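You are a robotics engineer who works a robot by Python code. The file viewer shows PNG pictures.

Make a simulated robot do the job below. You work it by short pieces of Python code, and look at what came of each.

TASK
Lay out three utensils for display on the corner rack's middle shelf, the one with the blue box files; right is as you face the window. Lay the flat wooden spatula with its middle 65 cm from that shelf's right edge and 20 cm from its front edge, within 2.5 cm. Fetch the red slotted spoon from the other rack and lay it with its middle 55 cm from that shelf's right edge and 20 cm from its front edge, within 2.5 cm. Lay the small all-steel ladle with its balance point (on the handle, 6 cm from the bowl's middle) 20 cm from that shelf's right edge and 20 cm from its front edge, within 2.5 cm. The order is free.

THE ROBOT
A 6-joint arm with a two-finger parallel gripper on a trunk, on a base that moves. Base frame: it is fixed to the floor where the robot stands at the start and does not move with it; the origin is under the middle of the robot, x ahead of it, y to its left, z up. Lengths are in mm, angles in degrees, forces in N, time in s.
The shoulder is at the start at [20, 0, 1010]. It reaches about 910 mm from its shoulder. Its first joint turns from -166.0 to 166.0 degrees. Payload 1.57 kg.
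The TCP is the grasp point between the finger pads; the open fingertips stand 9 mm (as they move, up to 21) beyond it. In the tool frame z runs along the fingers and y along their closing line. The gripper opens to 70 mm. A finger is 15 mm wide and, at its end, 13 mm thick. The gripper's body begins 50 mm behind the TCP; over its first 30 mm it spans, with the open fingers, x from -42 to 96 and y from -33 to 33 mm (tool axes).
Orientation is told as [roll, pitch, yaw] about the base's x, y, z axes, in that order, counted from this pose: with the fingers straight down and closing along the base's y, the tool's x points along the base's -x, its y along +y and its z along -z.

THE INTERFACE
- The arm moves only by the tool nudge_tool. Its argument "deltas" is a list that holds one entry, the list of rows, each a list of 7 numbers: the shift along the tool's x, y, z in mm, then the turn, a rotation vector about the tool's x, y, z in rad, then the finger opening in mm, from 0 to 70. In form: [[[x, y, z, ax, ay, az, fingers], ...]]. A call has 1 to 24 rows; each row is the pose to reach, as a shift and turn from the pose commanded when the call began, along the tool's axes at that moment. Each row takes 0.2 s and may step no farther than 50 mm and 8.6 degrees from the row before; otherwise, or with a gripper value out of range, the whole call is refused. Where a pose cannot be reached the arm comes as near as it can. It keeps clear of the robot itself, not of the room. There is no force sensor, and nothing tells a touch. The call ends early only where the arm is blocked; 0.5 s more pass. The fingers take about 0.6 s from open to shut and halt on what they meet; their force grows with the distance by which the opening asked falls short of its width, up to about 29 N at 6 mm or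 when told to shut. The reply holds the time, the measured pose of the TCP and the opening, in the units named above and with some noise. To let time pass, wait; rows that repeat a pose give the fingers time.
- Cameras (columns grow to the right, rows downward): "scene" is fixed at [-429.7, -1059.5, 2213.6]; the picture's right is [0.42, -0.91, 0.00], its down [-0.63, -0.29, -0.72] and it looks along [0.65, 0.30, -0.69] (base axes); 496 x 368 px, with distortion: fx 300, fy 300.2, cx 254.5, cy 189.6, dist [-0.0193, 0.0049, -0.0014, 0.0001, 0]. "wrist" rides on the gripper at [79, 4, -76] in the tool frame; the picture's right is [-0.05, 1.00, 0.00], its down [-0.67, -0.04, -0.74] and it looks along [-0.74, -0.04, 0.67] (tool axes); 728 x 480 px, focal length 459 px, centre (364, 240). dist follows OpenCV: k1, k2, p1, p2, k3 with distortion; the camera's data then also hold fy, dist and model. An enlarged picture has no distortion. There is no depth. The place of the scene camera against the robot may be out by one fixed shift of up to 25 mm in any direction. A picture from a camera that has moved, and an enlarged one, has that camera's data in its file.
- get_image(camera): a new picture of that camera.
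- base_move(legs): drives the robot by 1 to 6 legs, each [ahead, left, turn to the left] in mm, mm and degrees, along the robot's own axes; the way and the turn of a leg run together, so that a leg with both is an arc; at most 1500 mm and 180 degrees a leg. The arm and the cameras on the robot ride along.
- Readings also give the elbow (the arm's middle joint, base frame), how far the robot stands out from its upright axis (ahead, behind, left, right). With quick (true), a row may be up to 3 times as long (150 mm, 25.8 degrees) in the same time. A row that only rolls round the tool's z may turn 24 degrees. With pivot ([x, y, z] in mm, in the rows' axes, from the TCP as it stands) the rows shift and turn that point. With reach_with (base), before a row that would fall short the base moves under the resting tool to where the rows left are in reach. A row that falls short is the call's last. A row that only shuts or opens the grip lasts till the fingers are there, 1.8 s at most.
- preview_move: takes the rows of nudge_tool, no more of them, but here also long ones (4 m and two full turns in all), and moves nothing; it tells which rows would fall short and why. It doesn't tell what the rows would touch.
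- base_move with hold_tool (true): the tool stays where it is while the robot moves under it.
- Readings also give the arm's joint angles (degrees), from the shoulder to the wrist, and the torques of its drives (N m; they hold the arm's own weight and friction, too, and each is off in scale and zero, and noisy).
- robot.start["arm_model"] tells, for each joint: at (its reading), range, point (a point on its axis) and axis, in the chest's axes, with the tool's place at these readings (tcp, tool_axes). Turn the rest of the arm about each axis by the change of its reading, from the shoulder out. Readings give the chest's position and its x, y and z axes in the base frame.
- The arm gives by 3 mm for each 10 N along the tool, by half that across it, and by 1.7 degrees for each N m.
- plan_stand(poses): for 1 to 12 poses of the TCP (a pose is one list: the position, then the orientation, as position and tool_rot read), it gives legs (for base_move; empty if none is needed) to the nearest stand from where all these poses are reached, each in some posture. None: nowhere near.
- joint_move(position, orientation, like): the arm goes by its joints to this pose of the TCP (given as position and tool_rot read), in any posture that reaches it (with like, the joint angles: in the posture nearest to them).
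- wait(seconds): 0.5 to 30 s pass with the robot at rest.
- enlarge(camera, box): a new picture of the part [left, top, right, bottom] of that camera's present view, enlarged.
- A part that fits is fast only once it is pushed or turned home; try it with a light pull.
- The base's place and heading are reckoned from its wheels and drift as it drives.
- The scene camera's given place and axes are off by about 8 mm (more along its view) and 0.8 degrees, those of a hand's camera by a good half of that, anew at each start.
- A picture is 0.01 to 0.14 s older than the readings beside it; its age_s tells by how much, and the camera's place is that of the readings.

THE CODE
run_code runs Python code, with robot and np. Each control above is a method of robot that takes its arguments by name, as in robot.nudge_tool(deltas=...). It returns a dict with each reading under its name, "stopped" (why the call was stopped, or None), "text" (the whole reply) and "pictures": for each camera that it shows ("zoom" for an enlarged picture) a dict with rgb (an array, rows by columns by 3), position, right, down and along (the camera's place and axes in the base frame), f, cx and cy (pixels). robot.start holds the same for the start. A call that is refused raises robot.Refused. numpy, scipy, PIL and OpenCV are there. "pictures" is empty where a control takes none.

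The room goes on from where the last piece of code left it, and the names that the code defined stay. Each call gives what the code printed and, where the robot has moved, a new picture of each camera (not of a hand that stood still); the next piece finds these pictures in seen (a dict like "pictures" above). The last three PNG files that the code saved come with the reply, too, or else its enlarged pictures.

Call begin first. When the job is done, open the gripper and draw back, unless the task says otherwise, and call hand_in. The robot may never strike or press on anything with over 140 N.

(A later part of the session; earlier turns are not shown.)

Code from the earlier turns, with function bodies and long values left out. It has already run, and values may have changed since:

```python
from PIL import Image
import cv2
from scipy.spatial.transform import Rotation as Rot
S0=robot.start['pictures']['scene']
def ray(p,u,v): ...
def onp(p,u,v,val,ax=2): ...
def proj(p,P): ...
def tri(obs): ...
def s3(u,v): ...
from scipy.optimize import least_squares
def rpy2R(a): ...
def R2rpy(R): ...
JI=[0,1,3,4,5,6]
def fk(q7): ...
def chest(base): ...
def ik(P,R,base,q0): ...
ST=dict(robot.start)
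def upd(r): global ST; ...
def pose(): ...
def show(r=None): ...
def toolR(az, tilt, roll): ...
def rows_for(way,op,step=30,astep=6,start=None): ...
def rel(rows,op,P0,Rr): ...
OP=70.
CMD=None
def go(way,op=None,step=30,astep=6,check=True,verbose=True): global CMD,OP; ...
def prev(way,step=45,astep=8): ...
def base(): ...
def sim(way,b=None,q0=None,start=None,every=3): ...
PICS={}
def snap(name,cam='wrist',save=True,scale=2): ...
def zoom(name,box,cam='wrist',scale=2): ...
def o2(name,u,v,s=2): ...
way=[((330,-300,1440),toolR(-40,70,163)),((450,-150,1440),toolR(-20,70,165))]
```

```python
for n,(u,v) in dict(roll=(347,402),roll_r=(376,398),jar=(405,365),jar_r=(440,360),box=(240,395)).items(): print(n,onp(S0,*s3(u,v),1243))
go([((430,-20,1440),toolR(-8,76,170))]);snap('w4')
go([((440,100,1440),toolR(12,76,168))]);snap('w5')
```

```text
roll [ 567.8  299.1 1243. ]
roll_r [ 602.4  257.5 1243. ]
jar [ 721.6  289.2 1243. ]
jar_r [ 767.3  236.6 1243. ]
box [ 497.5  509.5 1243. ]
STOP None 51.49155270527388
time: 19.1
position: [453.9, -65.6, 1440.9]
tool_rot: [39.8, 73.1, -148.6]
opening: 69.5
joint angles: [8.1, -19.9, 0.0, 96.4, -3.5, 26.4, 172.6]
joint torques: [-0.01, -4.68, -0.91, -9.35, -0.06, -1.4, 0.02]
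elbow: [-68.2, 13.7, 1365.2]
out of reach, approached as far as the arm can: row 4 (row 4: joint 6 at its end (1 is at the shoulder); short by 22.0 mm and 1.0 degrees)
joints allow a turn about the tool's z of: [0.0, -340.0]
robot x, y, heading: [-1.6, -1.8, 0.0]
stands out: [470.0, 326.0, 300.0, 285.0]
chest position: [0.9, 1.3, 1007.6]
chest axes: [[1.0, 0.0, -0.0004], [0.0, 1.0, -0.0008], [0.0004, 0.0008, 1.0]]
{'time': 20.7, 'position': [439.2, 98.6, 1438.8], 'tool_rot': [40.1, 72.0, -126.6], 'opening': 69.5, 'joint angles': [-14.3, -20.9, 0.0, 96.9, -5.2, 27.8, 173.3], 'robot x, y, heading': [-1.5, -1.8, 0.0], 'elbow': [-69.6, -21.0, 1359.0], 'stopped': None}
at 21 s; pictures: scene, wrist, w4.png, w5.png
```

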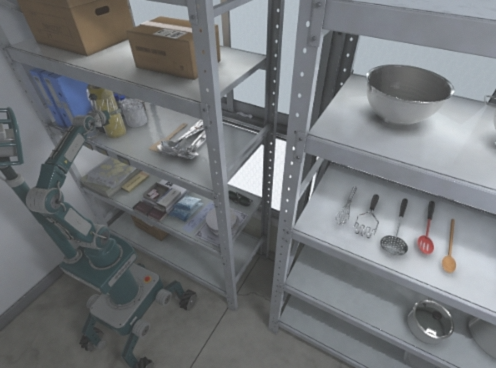

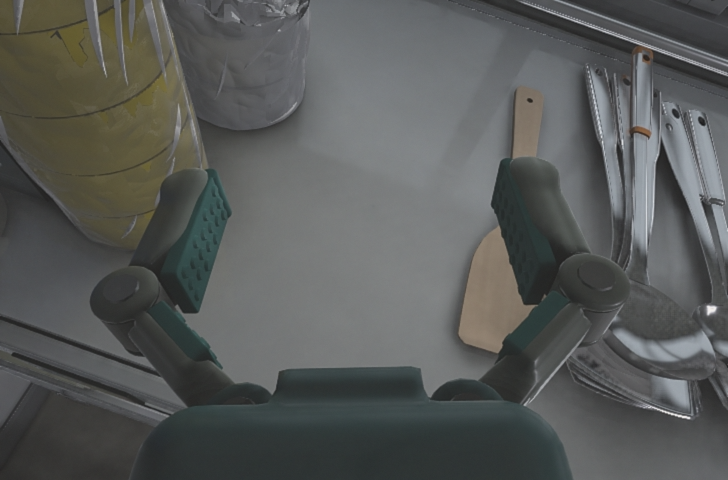

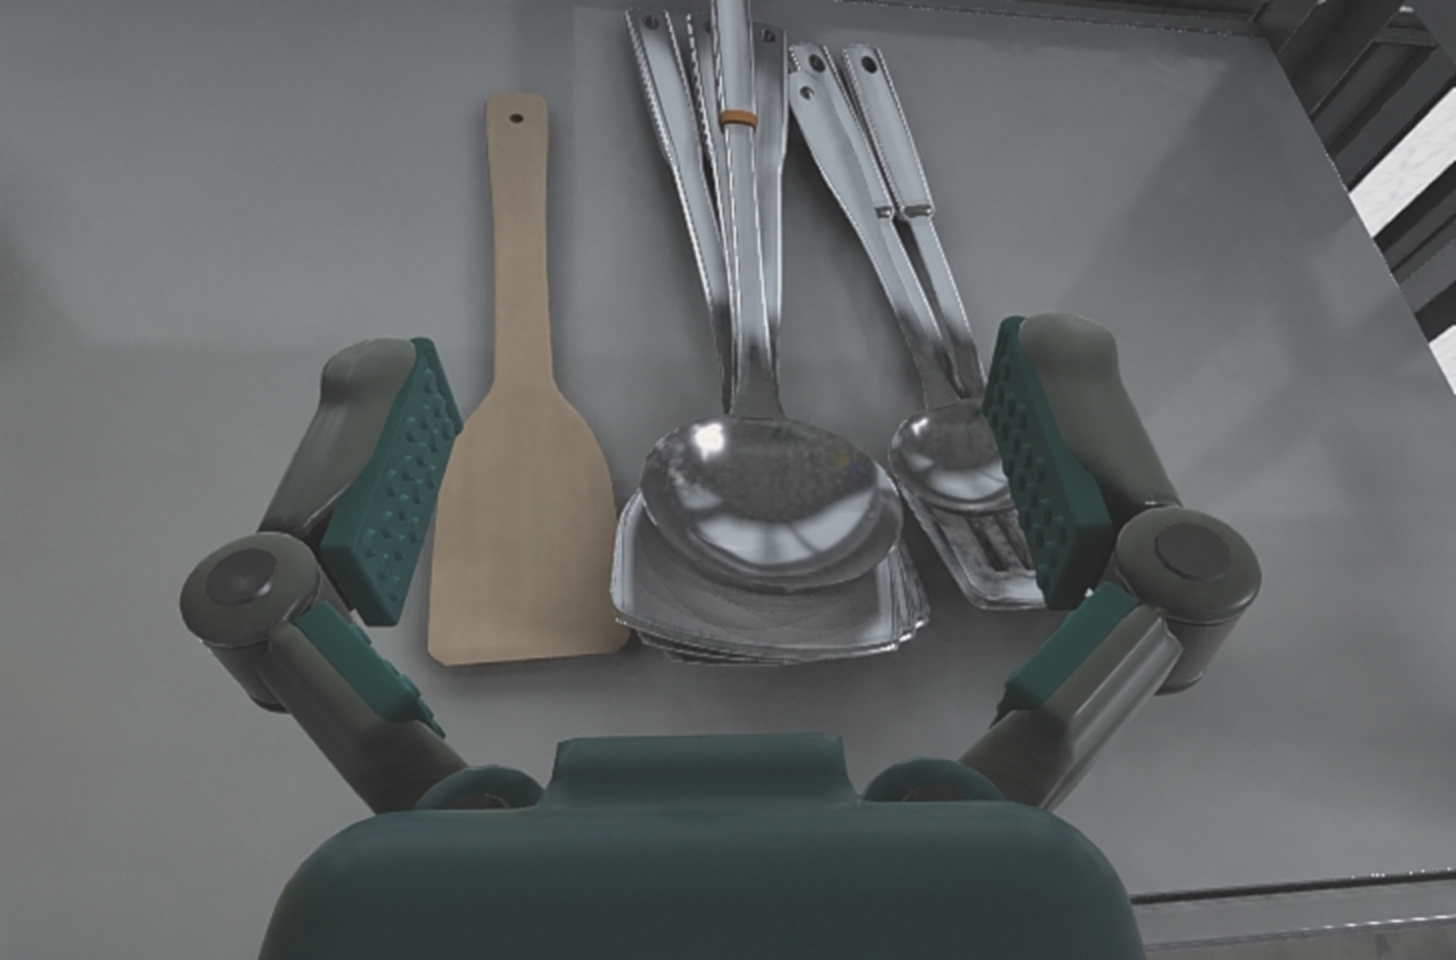

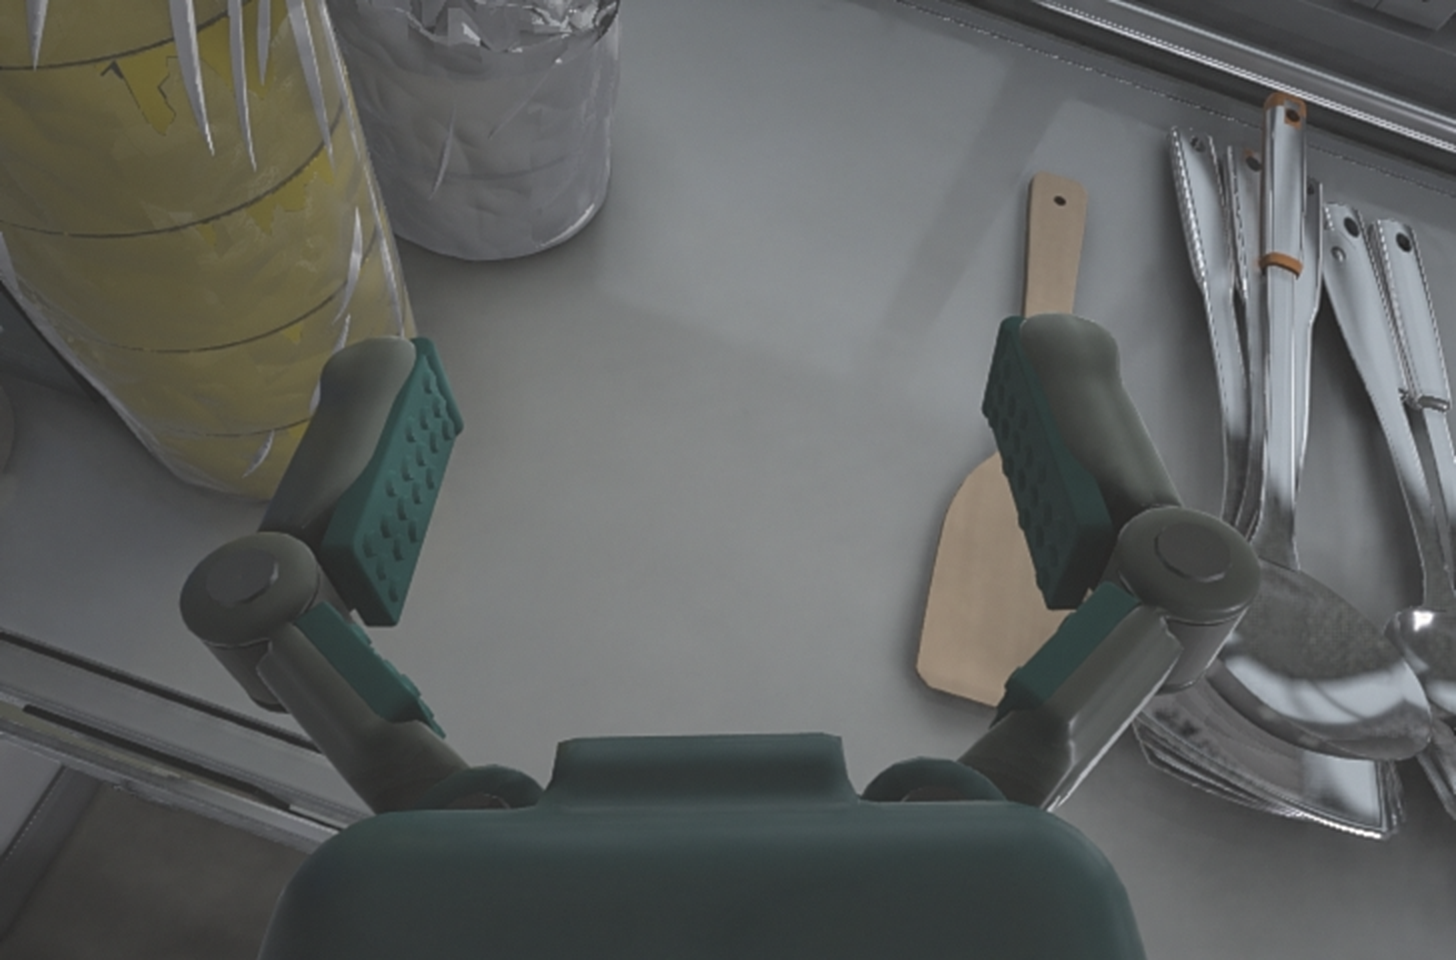

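```python
F={'sp_hole':[('w3',258,231),('w4',516,118),('w5',1060,201)],
'lad_hole':[('w3',591,183),('w4',807,92),('w5',1339,254)],
't1':[('w3',604,149),('w4',817,63),('w5',1351,226)],
't2':[('w3',662,147),('w4',869,65),('w5',1404,241)],
'band':[('w3',505,219),('w4',738,117),('w5',1282,262)],
'sp_fl':[('w3',104,900),('w4',428,652),('w5',917,668)],
'sp_fl2':[('w3',124,916),('w4',444,666),('w5',927,685)],
'rr':[('w3',1086,95),('w4',1268,39)],
'col2':[('w2',181,108),('w3',712,309),('w4',918,211),('w5',1432,402)],
'col1':[('w2',128,119),('w3',674,312),('w4',884,212)],
'lad_neckL':[('w2',168,366),('w3',714,541),('w4',926,409)],
}
for k,o in F.items():
    P,e=tri([o2(*x) for x in o]);print(k,P,np.array(e))
for z in (1230,1243):
    print(z)
    for n,pts in dict(right=[('w1',568,338),('w1',235,3),('w2',752,3),('w2',1035,598),('w3',1086,95),('w3',1440,728),('w4',1268,39),('w4',1452,390)],front=[('w1',568,338),('w1',462,407),('w1',3,707),('w1',175,595),('w2',1040,641),('w2',805,730),('w2',200,955),('w4',1135,897),('w4',1452,872),('w5',3,631),('w5',320,746)]).items():
        print(n,[onp(*o2(*x),z)[:2] for x in pts])
```

```text
sp_hole [ 788.6  -35.  1203.5] [1.1 2.  2.7]
lad_hole [ 805.6 -189.5 1208.8] [1.2 2.3 3. ]
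t1 [ 833.5 -200.8 1206.3] [1.2 2.  2.6]
t2 [ 833.5 -231.6 1206.4] [1.2 1.6 2.3]
band [ 767.  -143.6 1224.4] [1.1 2.1 2.7]
sp_fl [ 512.1    4.6 1201.6] [1.1 1.5 1.9]
sp_fl2 [ 506.8   -0.7 1200.2] [1.  1.5 1.6]
rr [ 876.  -513.5 1203.2] [0. 0.]
col2 [ 720.9 -232.2 1207.6] [1.7 0.2 1.9 2.9]
col1 [ 715.3 -212.2 1214.1] [0.1 0.4 0.3]
lad_neckL [ 596.3 -203.2 1218.2] [0.3 0.9 0.7]
1230
right [array([ 371.6, -475.3]), array([ 585.9, -490.4]), array([ 707.9, -488.6]), array([ 399.5, -466.5]), array([ 840.7, -481.4]), array([ 468.8, -458.4]), array([ 837.6, -475.8]), array([ 587.1, -456.8])]
front [array([ 371.6, -475.3]), array([ 374.8, -424.3]), array([ 384.4, -265.4]), array([ 381.2, -315.6]), array([ 384.6, -459.4]), array([ 390.6, -361.7]), array([ 403.2, -174.8]), array([ 400.1, -222.1]), array([ 392.8, -340.6]), array([427. , 299.6]), array([420.1, 194.4])]
1243
right [array([ 365.8, -467.9]), array([ 570.9, -482.4]), array([ 694.3, -479.1]), array([ 398.9, -458. ]), array([ 823.5, -465.9]), array([ 467.8, -443.8]), array([ 818.9, -457.5]), array([ 579.1, -439.3])]
front [array([ 365.8, -467.9]), array([ 368.9, -419.2]), array([ 378.1, -267.1]), array([ 375.1, -315.2]), array([ 384.6, -451.2]), array([ 390.4, -357.5]), array([ 402.5, -178.5]), array([ 400. , -214.6]), array([ 393., -328.]), array([425. , 291.1]), array([418.5, 190.4])]
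at 21 s; pictures: none, as the robot has not moved
```

```python
EDG=dict(right=[('w1',568,338),('w1',235,3),('w2',752,3),('w2',1035,598),('w3',1086,95),('w3',1440,728),('w4',1268,39),('w4',1452,390)],front=[('w1',568,338),('w1',462,407),('w1',3,707),('w1',175,595),('w2',1040,641),('w2',805,730),('w2',200,955),('w4',1135,897),('w4',1452,872),('w5',3,631),('w5',320,746)])
for z in (1192,1198,1204):
    for n,pts in EDG.items():
        Q=np.array([onp(*o2(*x),z)[:2] for x in pts]);c=Q.mean(0);u,s,vt=np.linalg.svd(Q-c)
        print(z,n,c,np.degrees(np.arctan2(vt[0,1],vt[0,0])).round(2),(Q-c)@vt[1])
def corr(p,x):
    q=dict(p);C=np.array([p['right'],p['down'],p['along']]).T
    C2=C@Rot.from_rotvec(np.radians(x[3:6])).as_matrix()
    q['position']=p['position']+C@x[:3];q['right'],q['down'],q['along']=C2.T
    return q
def ba(F):
    keys=list(F);P0=np.array([tri([o2(*x) for x in F[k]])[0] for k in keys])
    def f(x):
        res=[x[:3]/3.,x[3:6]/0.3]
        for i,k in enumerate(keys):
            for ob in F[k]:
                p,u,v=o2(*ob);res.append((proj(corr(p,x),x[6+3*i:9+3*i])-[u,v])/1.5*459/p['f'])
        return np.concatenate(res)
    s=least_squares(f,np.r_[np.zeros(6),P0.ravel()])
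    print('cam',np.round(s.x[:6],2).tolist(),'rms',np.sqrt(np.mean(s.fun[6:]**2))*1.5)
    for i,k in enumerate(keys): print(k,s.x[6+3*i:9+3*i])
    return s.x[:6]
cx=ba(F)
for n in ['w1','w2','w3','w4','w5']: print(n,PICS[n]['age_s'],PICS[n]['position'])
for n,(u,v) in dict(sp_hole=(542,243)).items():
    uu,vv=140+(u+.5)*80/992-.5,105+(v+.5)*60/736-.5
    print(n,onp(S0,uu,vv,1203))
```

```text
1192 right [ 629.  -510.5] -3.82 [-2.4 -3.3  2.   3.7  1.  -0.9 -1.3  1.3]
1192 front [ 401.2 -238.6] 86.82 [-1.5 -1.9 -2.8 -2.4  3.2  2.5  0.   0.7  1.5 -0.2  1. ]
1198 right [ 624.4 -504.7] -3.52 [-3.4 -5.5 -0.1  3.3  0.9  1.1 -0.2  3.8]
1198 front [ 400.  -237.5] 86.74 [-0.2 -0.6 -1.2 -0.9  1.8  1.2 -0.9 -0.4  0.3 -0.   1. ]
1204 right [ 619.8 -499. ] -3.22 [-4.3 -7.7 -2.1  3.   0.8  3.1  0.9  6.3]
1204 front [ 398.8 -236.3] -93.34 [ 1.   0.7  0.3  0.6  0.4 -0.  -1.8 -1.4 -1.   0.2  1. ]
cam [2.14, 3.33, -1.75, -0.41, 0.3, -0.27] rms 0.5769473220837503
sp_hole [ 777.   -38.6 1205.9]
lad_hole [ 793.5 -190.7 1212.2]
t1 [ 820.7 -201.8 1209.8]
t2 [ 820.3 -231.9 1210.5]
band [ 755.7 -145.5 1227.4]
sp_fl [ 504.3    0.1 1206.2]
sp_fl2 [ 499.    -5.1 1205.1]
rr [ 860.5 -508.2 1208.3]
col2 [ 710.3 -233.4 1210.7]
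col1 [ 705.5 -214.  1215. ]
lad_neckL [ 587.7 -205.1 1219.9]
w1 0.024 [ 239.7 -306.1 1529.1]
w2 0.049 [ 385.8 -263.4 1538.2]
w3 0.042 [ 444.2 -121.3 1530.8]
w4 0.031 [ 399.   -45.8 1535.5]
w5 0.038 [ 381.5  100.5 1534.7]
sp_hole [ 869.9   41.1 1203. ]
at 21 s; pictures: none, as the robot has not moved
```

```python
from PIL import ImageDraw
def overlay(name,pts,out=None,s=2,lines=()):
    p=PICS[name];im=Image.fromarray(p['rgb']).resize((p['rgb'].shape[1]*s,p['rgb'].shape[0]*s),Image.LANCZOS);d=ImageDraw.Draw(im)
    for P in pts:
        u,v=(proj(p,P)+.5)*s-.5;d.line([u-6,v,u+6,v],fill=(255,0,0));d.line([u,v-6,u,v+6],fill=(255,0,0))
    for A,B in lines:
        d.line([*((proj(p,A)+.5)*s-.5),*((proj(p,B)+.5)*s-.5)],fill=(0,255,0))
    im.save((out or name)+'.png')
P,R=pose()
zoom('s1',[55,80,145,147],'scene')
overlay('s1',[P,P+R@[0,35,9],P+R@[0,-35,9],P+R@[79,4,-76],P+R@[0,0,-191]])
zoom('s2',[130,100,290,220],'scene')
overlay('s2',[[788,-35,1203],[512,4.6,1201],[876,-513,1203],[386,-490,1198],[767,-143,1224]],lines=[([386,-490,1198],[430,300,1198])])
PICS['s0']=S0
print(proj(S0,[296.6,-337.7,998.6])*3+1)
```

```text
[561.5 691.6]
at 21 s; pictures: s1.png, s2.png
```

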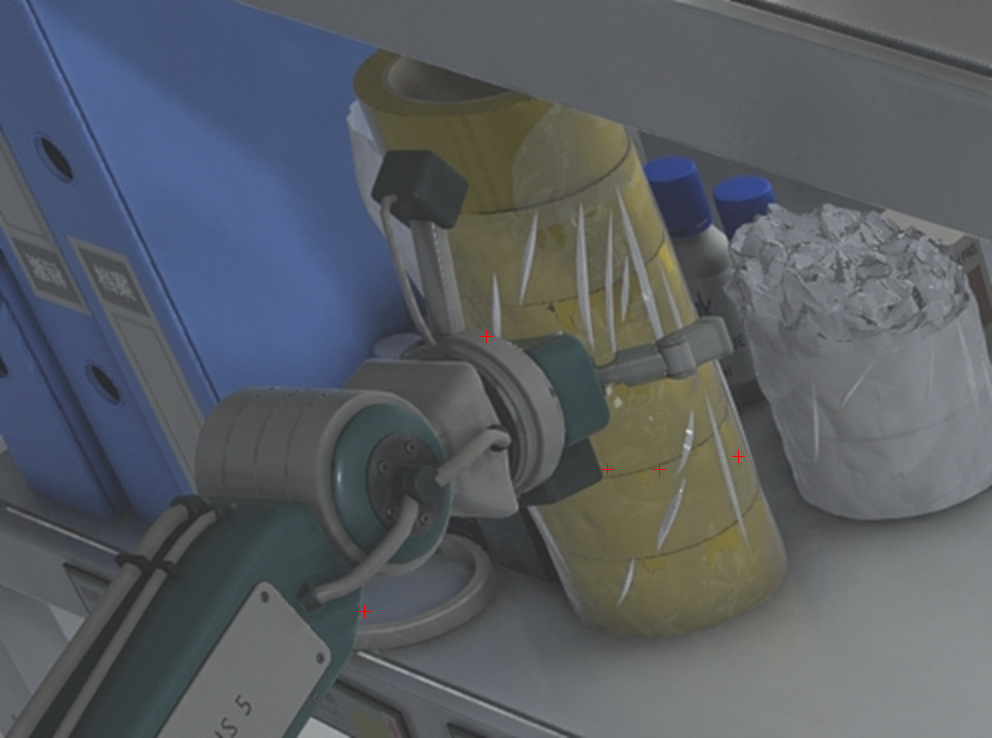

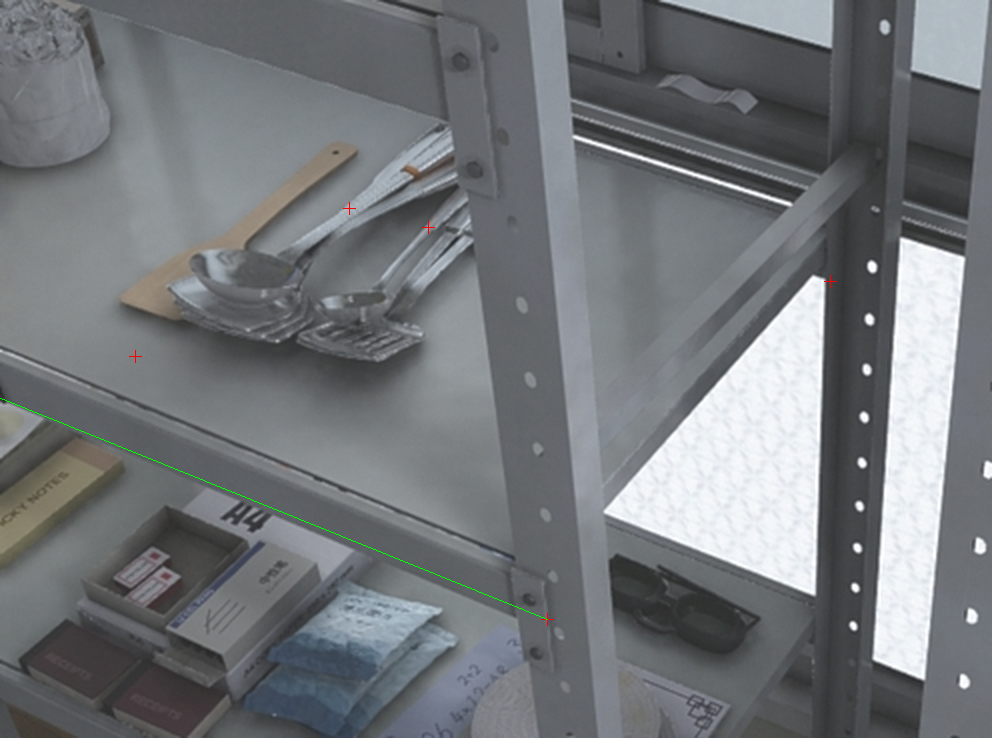

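```python
def fit_shelf(z,x=np.zeros(6),E=None):
    E=E or EDG
    Q={n:np.array([onp(corr(o2(*o)[0],x),*o2(*o)[1:],z)[:2] for o in pts]) for n,pts in E.items()}
    def f(p):
        a=np.radians(p[2]);d=np.array([np.cos(a),np.sin(a)]);l=np.array([-d[1],d[0]])
        return np.r_[(Q['front']-p[:2])@d,(Q['right']-p[:2])@l]
    s=least_squares(f,[385,-490,-3.5]);print(z,np.round(s.x,2).tolist(),s.fun);return s.x
SH=fit_shelf(1198);fit_shelf(1202,cx)
ZS=1198.
def sh2b(d,l,h=0):
    a=np.radians(SH[2]);return np.array([SH[0]+d*np.cos(a)-l*np.sin(a),SH[1]+d*np.sin(a)+l*np.cos(a),ZS+h])
def b2sh(P):
    a=np.radians(SH[2]);q=np.array(P[:2])-SH[:2];return np.array([q[0]*np.cos(a)+q[1]*np.sin(a),-q[0]*np.sin(a)+q[1]*np.cos(a),P[2]-ZS])
def ortho(p,out,h=0,d=(-20,520),l=(-30,850),s=1.6,marks=((200,200),(200,550),(200,650))):
    W=int((l[1]-l[0])*s);H=int((d[1]-d[0])*s)
    L,D=np.meshgrid(l[1]-np.arange(W)/s,d[1]-np.arange(H)/s)
    a=np.radians(SH[2]);X=SH[0]+D*np.cos(a)-L*np.sin(a);Y=SH[1]+D*np.sin(a)+L*np.cos(a)
    q=np.stack([X,Y,np.full_like(X,ZS+h)],-1)-p['position']
    zc=q@p['along'];u=p['cx']+p['f']*(q@p['right'])/zc;v=p['cy']+p['f']*(q@p['down'])/zc
    u[zc<=0]=-9
    im=Image.fromarray(cv2.remap(p['rgb'],u.astype('f4'),v.astype('f4'),cv2.INTER_CUBIC));dr=ImageDraw.Draw(im,'RGBA')
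    for k in range(-100,1300,50):
        dr.line([(l[1]-k)*s,0,(l[1]-k)*s,H],fill=(0,255,255,70));dr.text(((l[1]-k)*s+2,H-12),str(k),fill=(255,255,0))
        dr.line([0,(d[1]-k)*s,W,(d[1]-k)*s],fill=(0,255,255,70));dr.text((2,(d[1]-k)*s),str(k),fill=(255,255,0))
    for md,ml in marks:
        u0,v0=(l[1]-ml)*s,(d[1]-md)*s;dr.ellipse([u0-25*s,v0-25*s,u0+25*s,v0+25*s],outline=(255,0,0,255));dr.ellipse([u0-2,v0-2,u0+2,v0+2],fill=(255,0,0,255))
    im.save(out+'.png')
ortho(PICS['w3'],'o3',h=8);ortho(PICS['w4'],'o4',h=5);ortho(PICS['w5'],'o5',h=3)
```

```text
1198 [385.25, -490.81, -3.33] [ 0.6  0.8  1.3  1.  -1.4 -1.1  0.8  0.4 -0.1 -0.7 -1.5 -2.6 -5.5 -0.5  4.1  0.   1.6 -1.1  3.9]
1202 [377.11, -487.57, -3.46] [-0.9 -0.8 -0.7 -0.9 -0.5 -0.4  0.7  1.6  1.5  0.3 -0.  -1.  -2.1  0.1  1.4  1.5 -1.7  0.3  1.6]
at 21 s; pictures: o3.png, o4.png, o5.png
```

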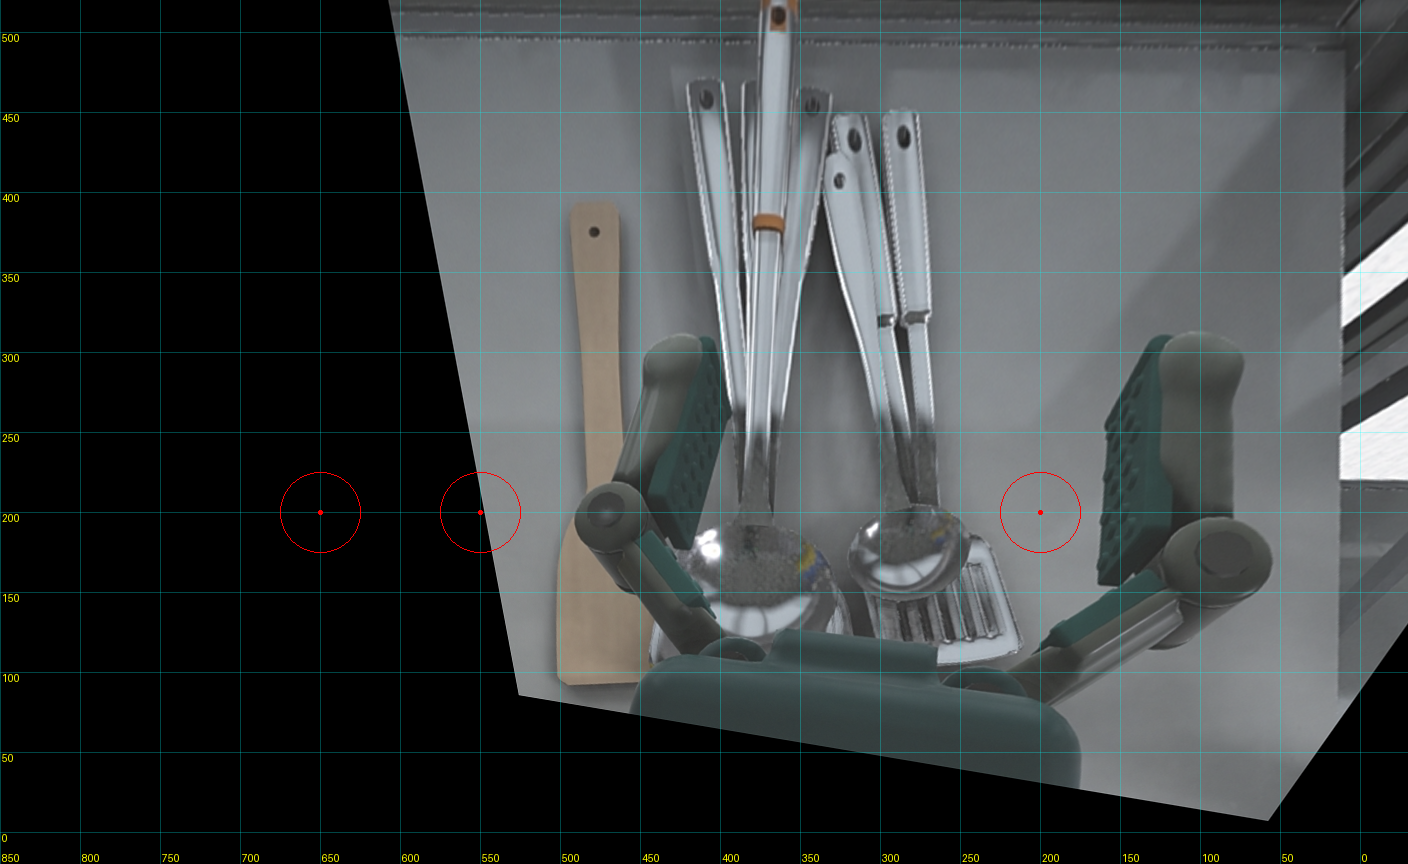

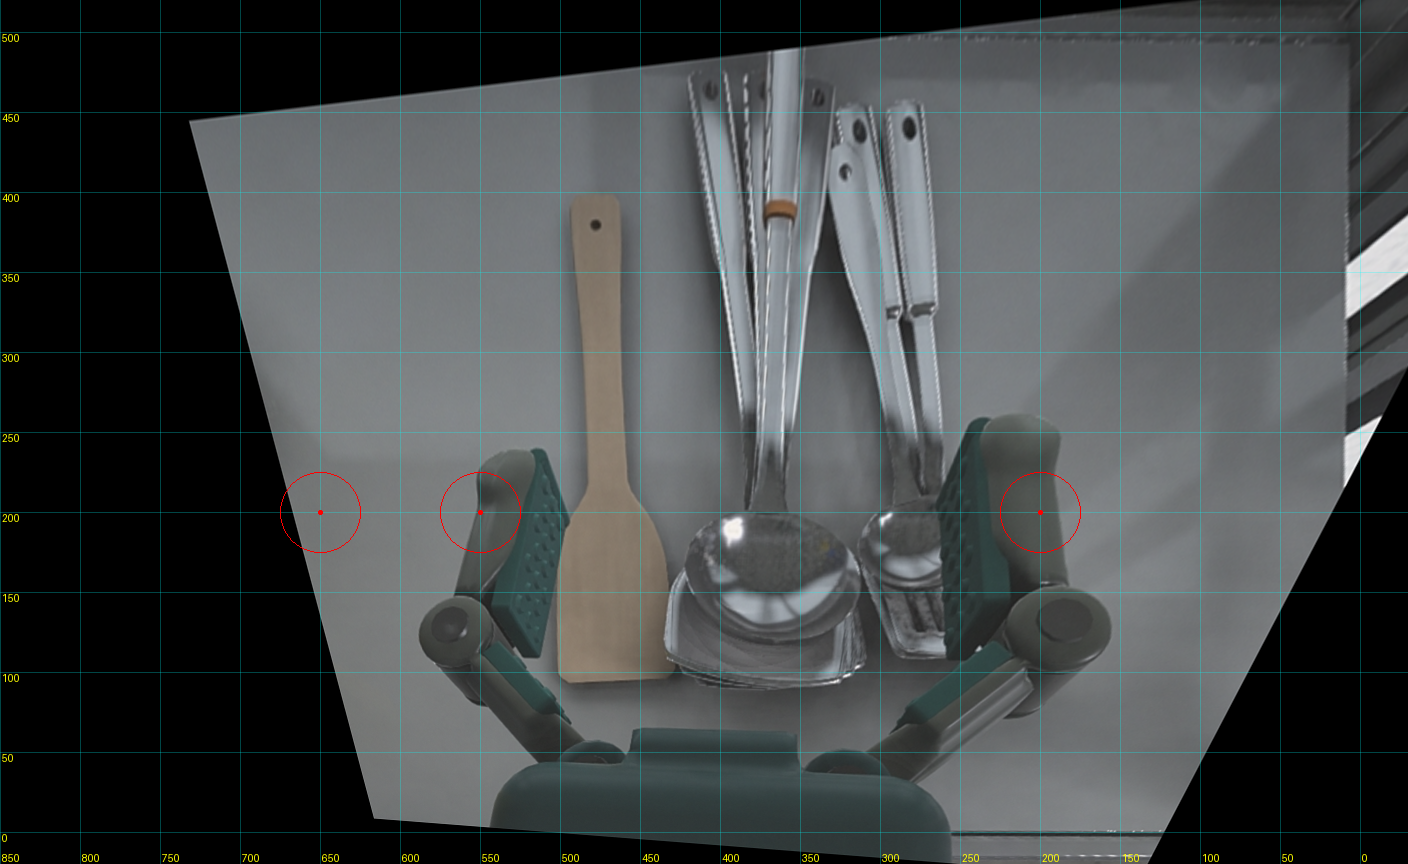

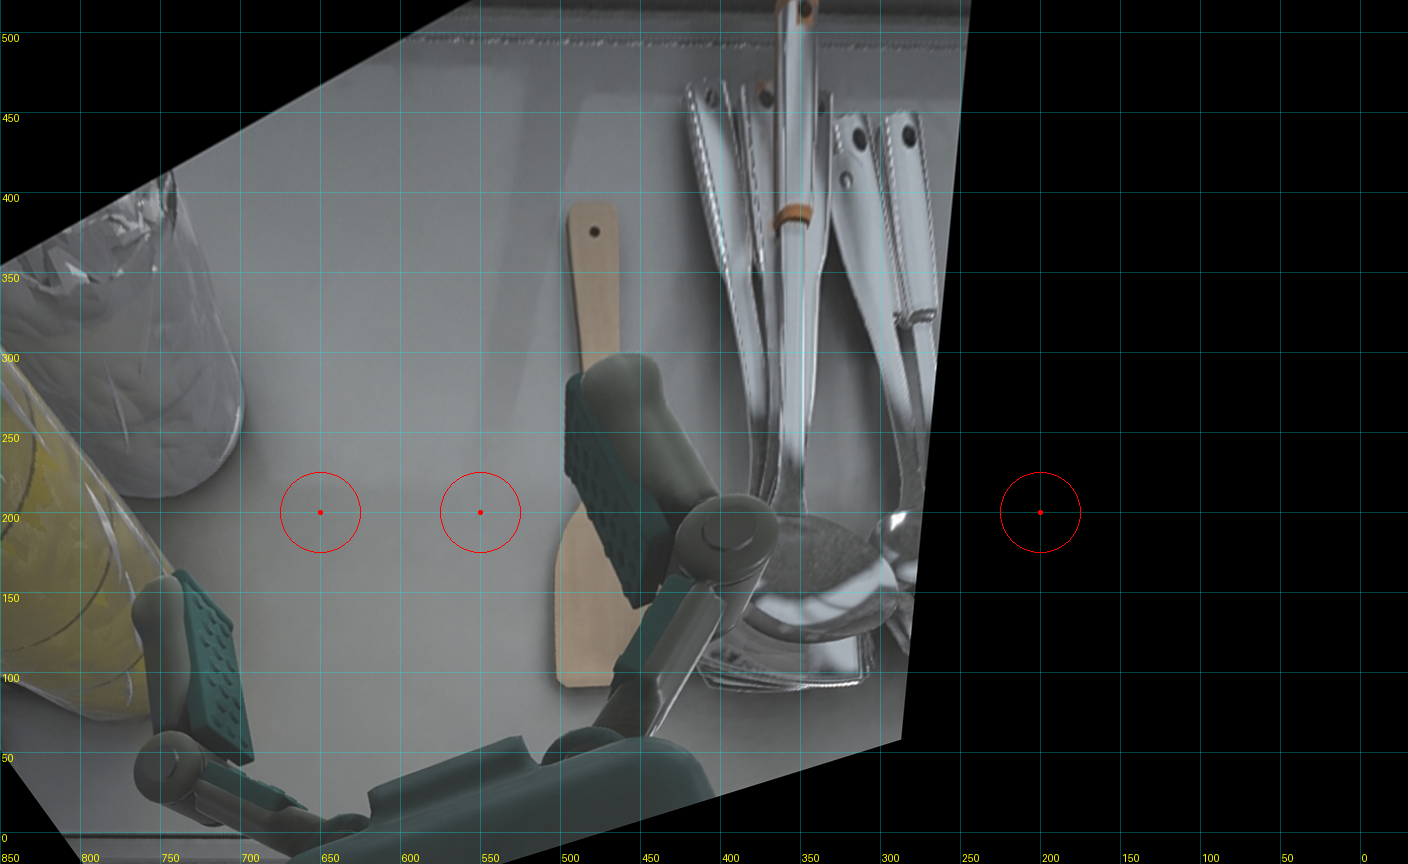

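```python
p=PICS['w5'];P,R=pose()
CT=R.T@np.array([p['right'],p['down'],p['along']]).T;CP=R.T@(p['position']-P);print(np.round(CT,3).tolist(),CP)
_go=go
def go(*a,**k):
    if not _go(*a,**k): raise RuntimeError('move stopped')
def look(cam,tgt,v=150,spin=0):
    d=np.array(tgt,float)-cam;d/=np.linalg.norm(d)
    r=np.cross(d,[0,0,1]);r/=np.linalg.norm(r);dn=np.cross(d,r)
    C=np.array([r,dn,d]).T@Rot.from_euler('z',spin,degrees=True).as_matrix()@Rot.from_euler('x',-np.degrees(np.arctan((240-v)/459)),degrees=True).as_matrix()
    R=C@CT.T;return np.array(cam)-R@CP,R
def best(cam,tgt,v=150,b=None,q0=None):
    for spin in range(-60,61,15):
        P,R=look(cam,tgt,v,spin);q,e,pts=ik(P,R,base() if b is None else b,q0 or [20,0,0,80,10,40,150])
        print(spin,b2sh(P),q[JI],round(e,1),'wr',b2sh(pts[5]),'elb',b2sh(pts[3]))
T=sh2b(260,290,20)
for c in [(110,140,230),(130,430,230),(170,290,250)]:
    print(c);best(sh2b(*c),T)
```

```text
[[-0.053, -0.664, -0.746], [0.999, -0.036, -0.039], [-0.001, -0.747, 0.665]] [ 81.    2.9 -77.2]
(110, 140, 230)
-60 [173.1 180.2 146.7] [ 46.   54.4  12.   83.3 113.4  61.9] 68.0 wr [ 67.2  40.8 170.6] elb [-162.6  252.8   -7.6]
-45 [169.3 180.1 143.9] [ 46.7  54.9  12.   86.  109.7  74.6] 44.8 wr [ 64.1  32.4 164.5] elb [-164.2  248.6  -10.6]
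-30 [165.3 181.  141.7] [ 47.3  55.   12.   86.7 105.8  86.7] 20.4 wr [ 59.7  27.7 164.4] elb [-166.4  246.2  -10.7]
-15 [161.3 182.9 140.2] [ 47.8  47.6  25.8  84.4 100.6  91.8] 0.0 wr [ 50.5  29.7 168. ] elb [-186.3  262.2   28.8]
0 [157.5 185.7 139.6] [48.1 35.  48.7 82.5 90.6 93.3] 0.0 wr [ 23.6  51.7 164.5] elb [-225.9  299.2   87.3]
15 [154.4 189.1 139.7] [ 47.8  27.2  60.8  81.2  80.8 101.1] 0.0 wr [  1.3  78.2 167.5] elb [-253.1  327.7  117.1]
30 [152.  193.  140.8] [ 46.7  21.1  68.6  78.4  70.9 112.4] 0.0 wr [-15.1 107.6 176.8] elb [-274.9  353.3  136.5]
45 [150.5 197.1 142.6] [ 44.9  16.5  72.8  72.7  61.7 127.4] 0.0 wr [-24.4 137.7 191.6] elb [-291.5  375.   148.9]
60 [150.  201.  145.1] [ 42.5  13.4  73.9  62.6  54.4 147. ] 0.0 wr [-26.  166.5 211.1] elb [-301.7  391.   155.8]
(130, 430, 230)
-60 [164.8 368.8 143. ] [ 12.2  -0.4  89.8  -8.4  23.6 146.9] 0.0 wr [ -7.3 407.  216.7] elb [-360.4  461.9  174.7]
-45 [164.7 372.6 140.4] [ 10.8  -1.   92.  -23.1  20.4 172. ] 18.2 wr [ -8.9 416.5 207.1] elb [-364.2  463.3  175.1]
-30 [165.7 376.7 138.3] [ 13.1  -1.5  93.5 -13.4  16.2 172. ] 57.3 wr [-13.9 401.7 201. ] elb [-367.6  462.6  175.3]
-15 [167.8 380.7 136.9] [ 15.1  -2.3  97.6  -2.    7.7 172. ] 93.9 wr [-20.6 389.5 180.9] elb [-372.8  462.7  175.7]
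0 [170.6 384.3 136.2] [ -3.8   7.   88.5  99.  -53.8  86.1] 0.0 wr [ 42.7 522.  171.1] elb [-314.3  477.5  167.2]
15 [174.2 387.4 136.4] [ -5.9  12.   81.7 100.8 -65.3  96. ] 0.0 wr [ 70.2 543.2 173.9] elb [-284.7  485.5  158.7]
30 [178.2 389.6 137.4] [ -7.   17.7  72.6 104.1 -76.  104. ] 0.0 wr [100.4 558.2 182.6] elb [-251.7  493.7  145.9]
45 [182.4 390.9 139.1] [ -7.3  24.1  60.8 108.  -86.1 110.3] 0.0 wr [131.4 565.8 196.7] elb [-215.7  501.   127.3]
60 [186.4 391.1 141.5] [ -6.7  32.   45.3 111.9 -96.4 115. ] 0.0 wr [160.9 565.5 215.2] elb [-174.6  506.4   99.3]
(170, 290, 250)
-60 [203.  273.9 144.3] [34.3 45.6 12.1 48.9 98.2 98. ] 3.1 wr [ 90.6 175.3 262.6] elb [-150.9  320.4   38.7]
-45 [199.3 276.4 142.8] [33.8 28.7 43.9 46.9 79.4 99.1] 0.0 wr [ 67.8 194.7 254.8] elb [-216.7  362.1  111.7]
-30 [196.4 279.9 141.7] [ 32.3  20.7  57.7  44.8  65.7 108.7] 0.0 wr [ 47.8 222.1 247. ] elb [-252.1  388.1  137.6]
-15 [194.5 284.1 140.9] [ 29.7  15.3  66.3  39.4  53.7 122.9] 0.0 wr [ 35.1 254.2 242. ] elb [-277.1  408.7  151.7]
0 [193.6 288.7 140.6] [ 26.1  11.8  71.2  28.4  44.1 143.4] 0.0 wr [ 30.5 288.7 240.2] elb [-292.8  424.3  159. ]
15 [193.9 293.4 140.7] [ 21.9  10.4  72.9  10.7  39.4 170.8] 0.0 wr [ 34.4 323.3 241.7] elb [-298.2  434.8  161.7]
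30 [195.2 297.8 141.2] [ 23.5   9.1  76.4  16.3  35.6 172. ] 44.0 wr [ 25.4 313.2 230.3] elb [-306.7  434.8  164. ]
45 [197.6 301.7 142.2] [ 24.7   7.2  82.2  24.5  28.5 172. ] 88.1 wr [ 14.7 306.9 209.1] elb [-318.1  437.1  166.9]
60 [200.9 304.8 143.4] [ 24.5   5.4  89.4  35.4  17.3 172. ] 128.9 wr [  6.7 311.3 177.8] elb [-328.7  441.5  169.3]
at 21 s; pictures: none, as the robot has not moved
```

```python
def boxd(Q,lo,hi): return np.linalg.norm(np.maximum(np.maximum(np.array(lo)-Q,Q-np.array(hi)),0),axis=-1)
def cyld(Q,c,r,h):
    return np.hypot(np.maximum(np.linalg.norm(Q[:,:2]-c,axis=1)-r,0),np.maximum(Q[:,2]-h,0))
def spheres(P,R,pts):
    S=[]
    for a,b,r,n in [(pts[1],pts[3],55,'upper'),(pts[4],pts[5],45,'fore'),(pts[3],pts[4],55,'elb')]:
        for t in np.linspace(0,1,8): S.append((a+(b-a)*t,r,n))
    for q,r,n in [((0,0,-191),55,'wrist'),((0,0,-140),45,'wrist'),((0,0,-95),42,'body'),((-15,0,-75),36,'body'),((84,4,-80),24,'cam'),((0,OP/2+15,-25),12,'knuckle'),((0,-OP/2-15,-25),12,'knuckle')]:
        S.append((P+R@np.array(q),r,n))
    return S
def obstA(Q):
    Q=np.array([b2sh(q) for q in Q])
    return dict(board=boxd(Q,(-25,0,-60),(520,1200,0)),upper=boxd(Q,(-25,-50,390),(520,1200,480)),post=boxd(Q,(-30,-55,-1200),(35,0,1200)),brace=boxd(Q,(0,-50,40),(500,0,120)),roll=cyld(Q,(115,775),48,310),jar=cyld(Q,(260,750),55,150),files=boxd(Q,(0,900,0),(300,1200,330)))
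OBST=obstA
def check(way,b=None,q0=None,start=None,quiet=False):
    b=base() if b is None else b
    q=np.array(ST['joint angles'] if q0 is None else q0,float);mn={};ok=True;qs=[]
    for P,R in rows_for(way,OP,30,6,start or CMD or pose()):
        q1,e,pts=ik(P,R,b,q)
        if e>1 or q1[1]<-20 or np.abs(q1-q).max()>25: ok=False;print('bad',P,q1[JI],round(e,1))
        q=q1;qs.append(q);S=spheres(P,R,pts);rr=np.array([s[1] for s in S])
        for k,d in OBST(np.array([s[0] for s in S])).items():
            i=np.argmin(d-rr)
            if k not in mn or d[i]-rr[i]<mn[k][0]: mn[k]=(round(d[i]-rr[i]),S[i][2])
    if not quiet: print('end q',q[JI],'clear',{k:v for k,v in mn.items() if v[0]<80})
    return ok and min(v[0] for v in mn.values())>5
def sgo(way,**k):
    if not check(way): raise RuntimeError('check failed')
    go(way,**k)
T=sh2b(260,290,20)
A=look(sh2b(130,430,230),T,150,-60);B=look(sh2b(170,290,250),T,150,0);C=look(sh2b(110,140,230),T,150,15)
sgo([((480,60,1430),toolR(5,72,163)),A]);snap('w6',save=False);zoom('w6z',[184,20,544,260])
sgo([B]);snap('w7',save=False);zoom('w7z',[184,20,544,260])
sgo([C]);snap('w8',save=False);zoom('w8z',[184,20,544,260])
```

```text
end q [ 12.2  -0.4  89.8  -8.4  23.6 146.9] clear {'upper': (28, 'cam')}
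{'time': 23.8, 'position': [570.6, -131.7, 1339.5], 'tool_rot': [58.1, 43.6, -128.8], 'opening': 69.5, 'joint angles': [12.5, -1.0, 0.0, 90.6, -7.9, 23.1, 146.7], 'robot x, y, heading': [-1.5, -1.8, 0.0], 'elbow': [50.2, -6.5, 1373.7], 'stopped': None}
end q [ 26.1  11.8  71.2  28.4  44.1 143.4] clear {}
{'time': 25.6, 'position': [594.3, -213.6, 1337.6], 'tool_rot': [4.4, 58.7, -178.1], 'opening': 69.5, 'joint angles': [26.5, 11.2, 0.0, 72.2, 29.2, 43.8, 142.8], 'robot x, y, heading': [-1.4, -1.8, 0.0], 'elbow': [117.3, -46.5, 1359.4], 'stopped': None}
end q [ 47.8  27.2  60.9  81.2  80.8 101.1] clear {'post': (23, 'wrist'), 'brace': (36, 'wrist')}
{'time': 28.0, 'position': [550.3, -310.0, 1334.7], 'tool_rot': [-42.3, 78.6, 169.7], 'opening': 69.5, 'joint angles': [48.1, 26.6, 0.0, 61.7, 81.3, 80.9, 100.6], 'robot x, y, heading': [-1.5, -1.7, 0.0], 'elbow': [151.5, -142.4, 1316.2], 'stopped': None}
at 28 s; pictures: scene, wrist, w6z.png, w7z.png, w8z.png
```

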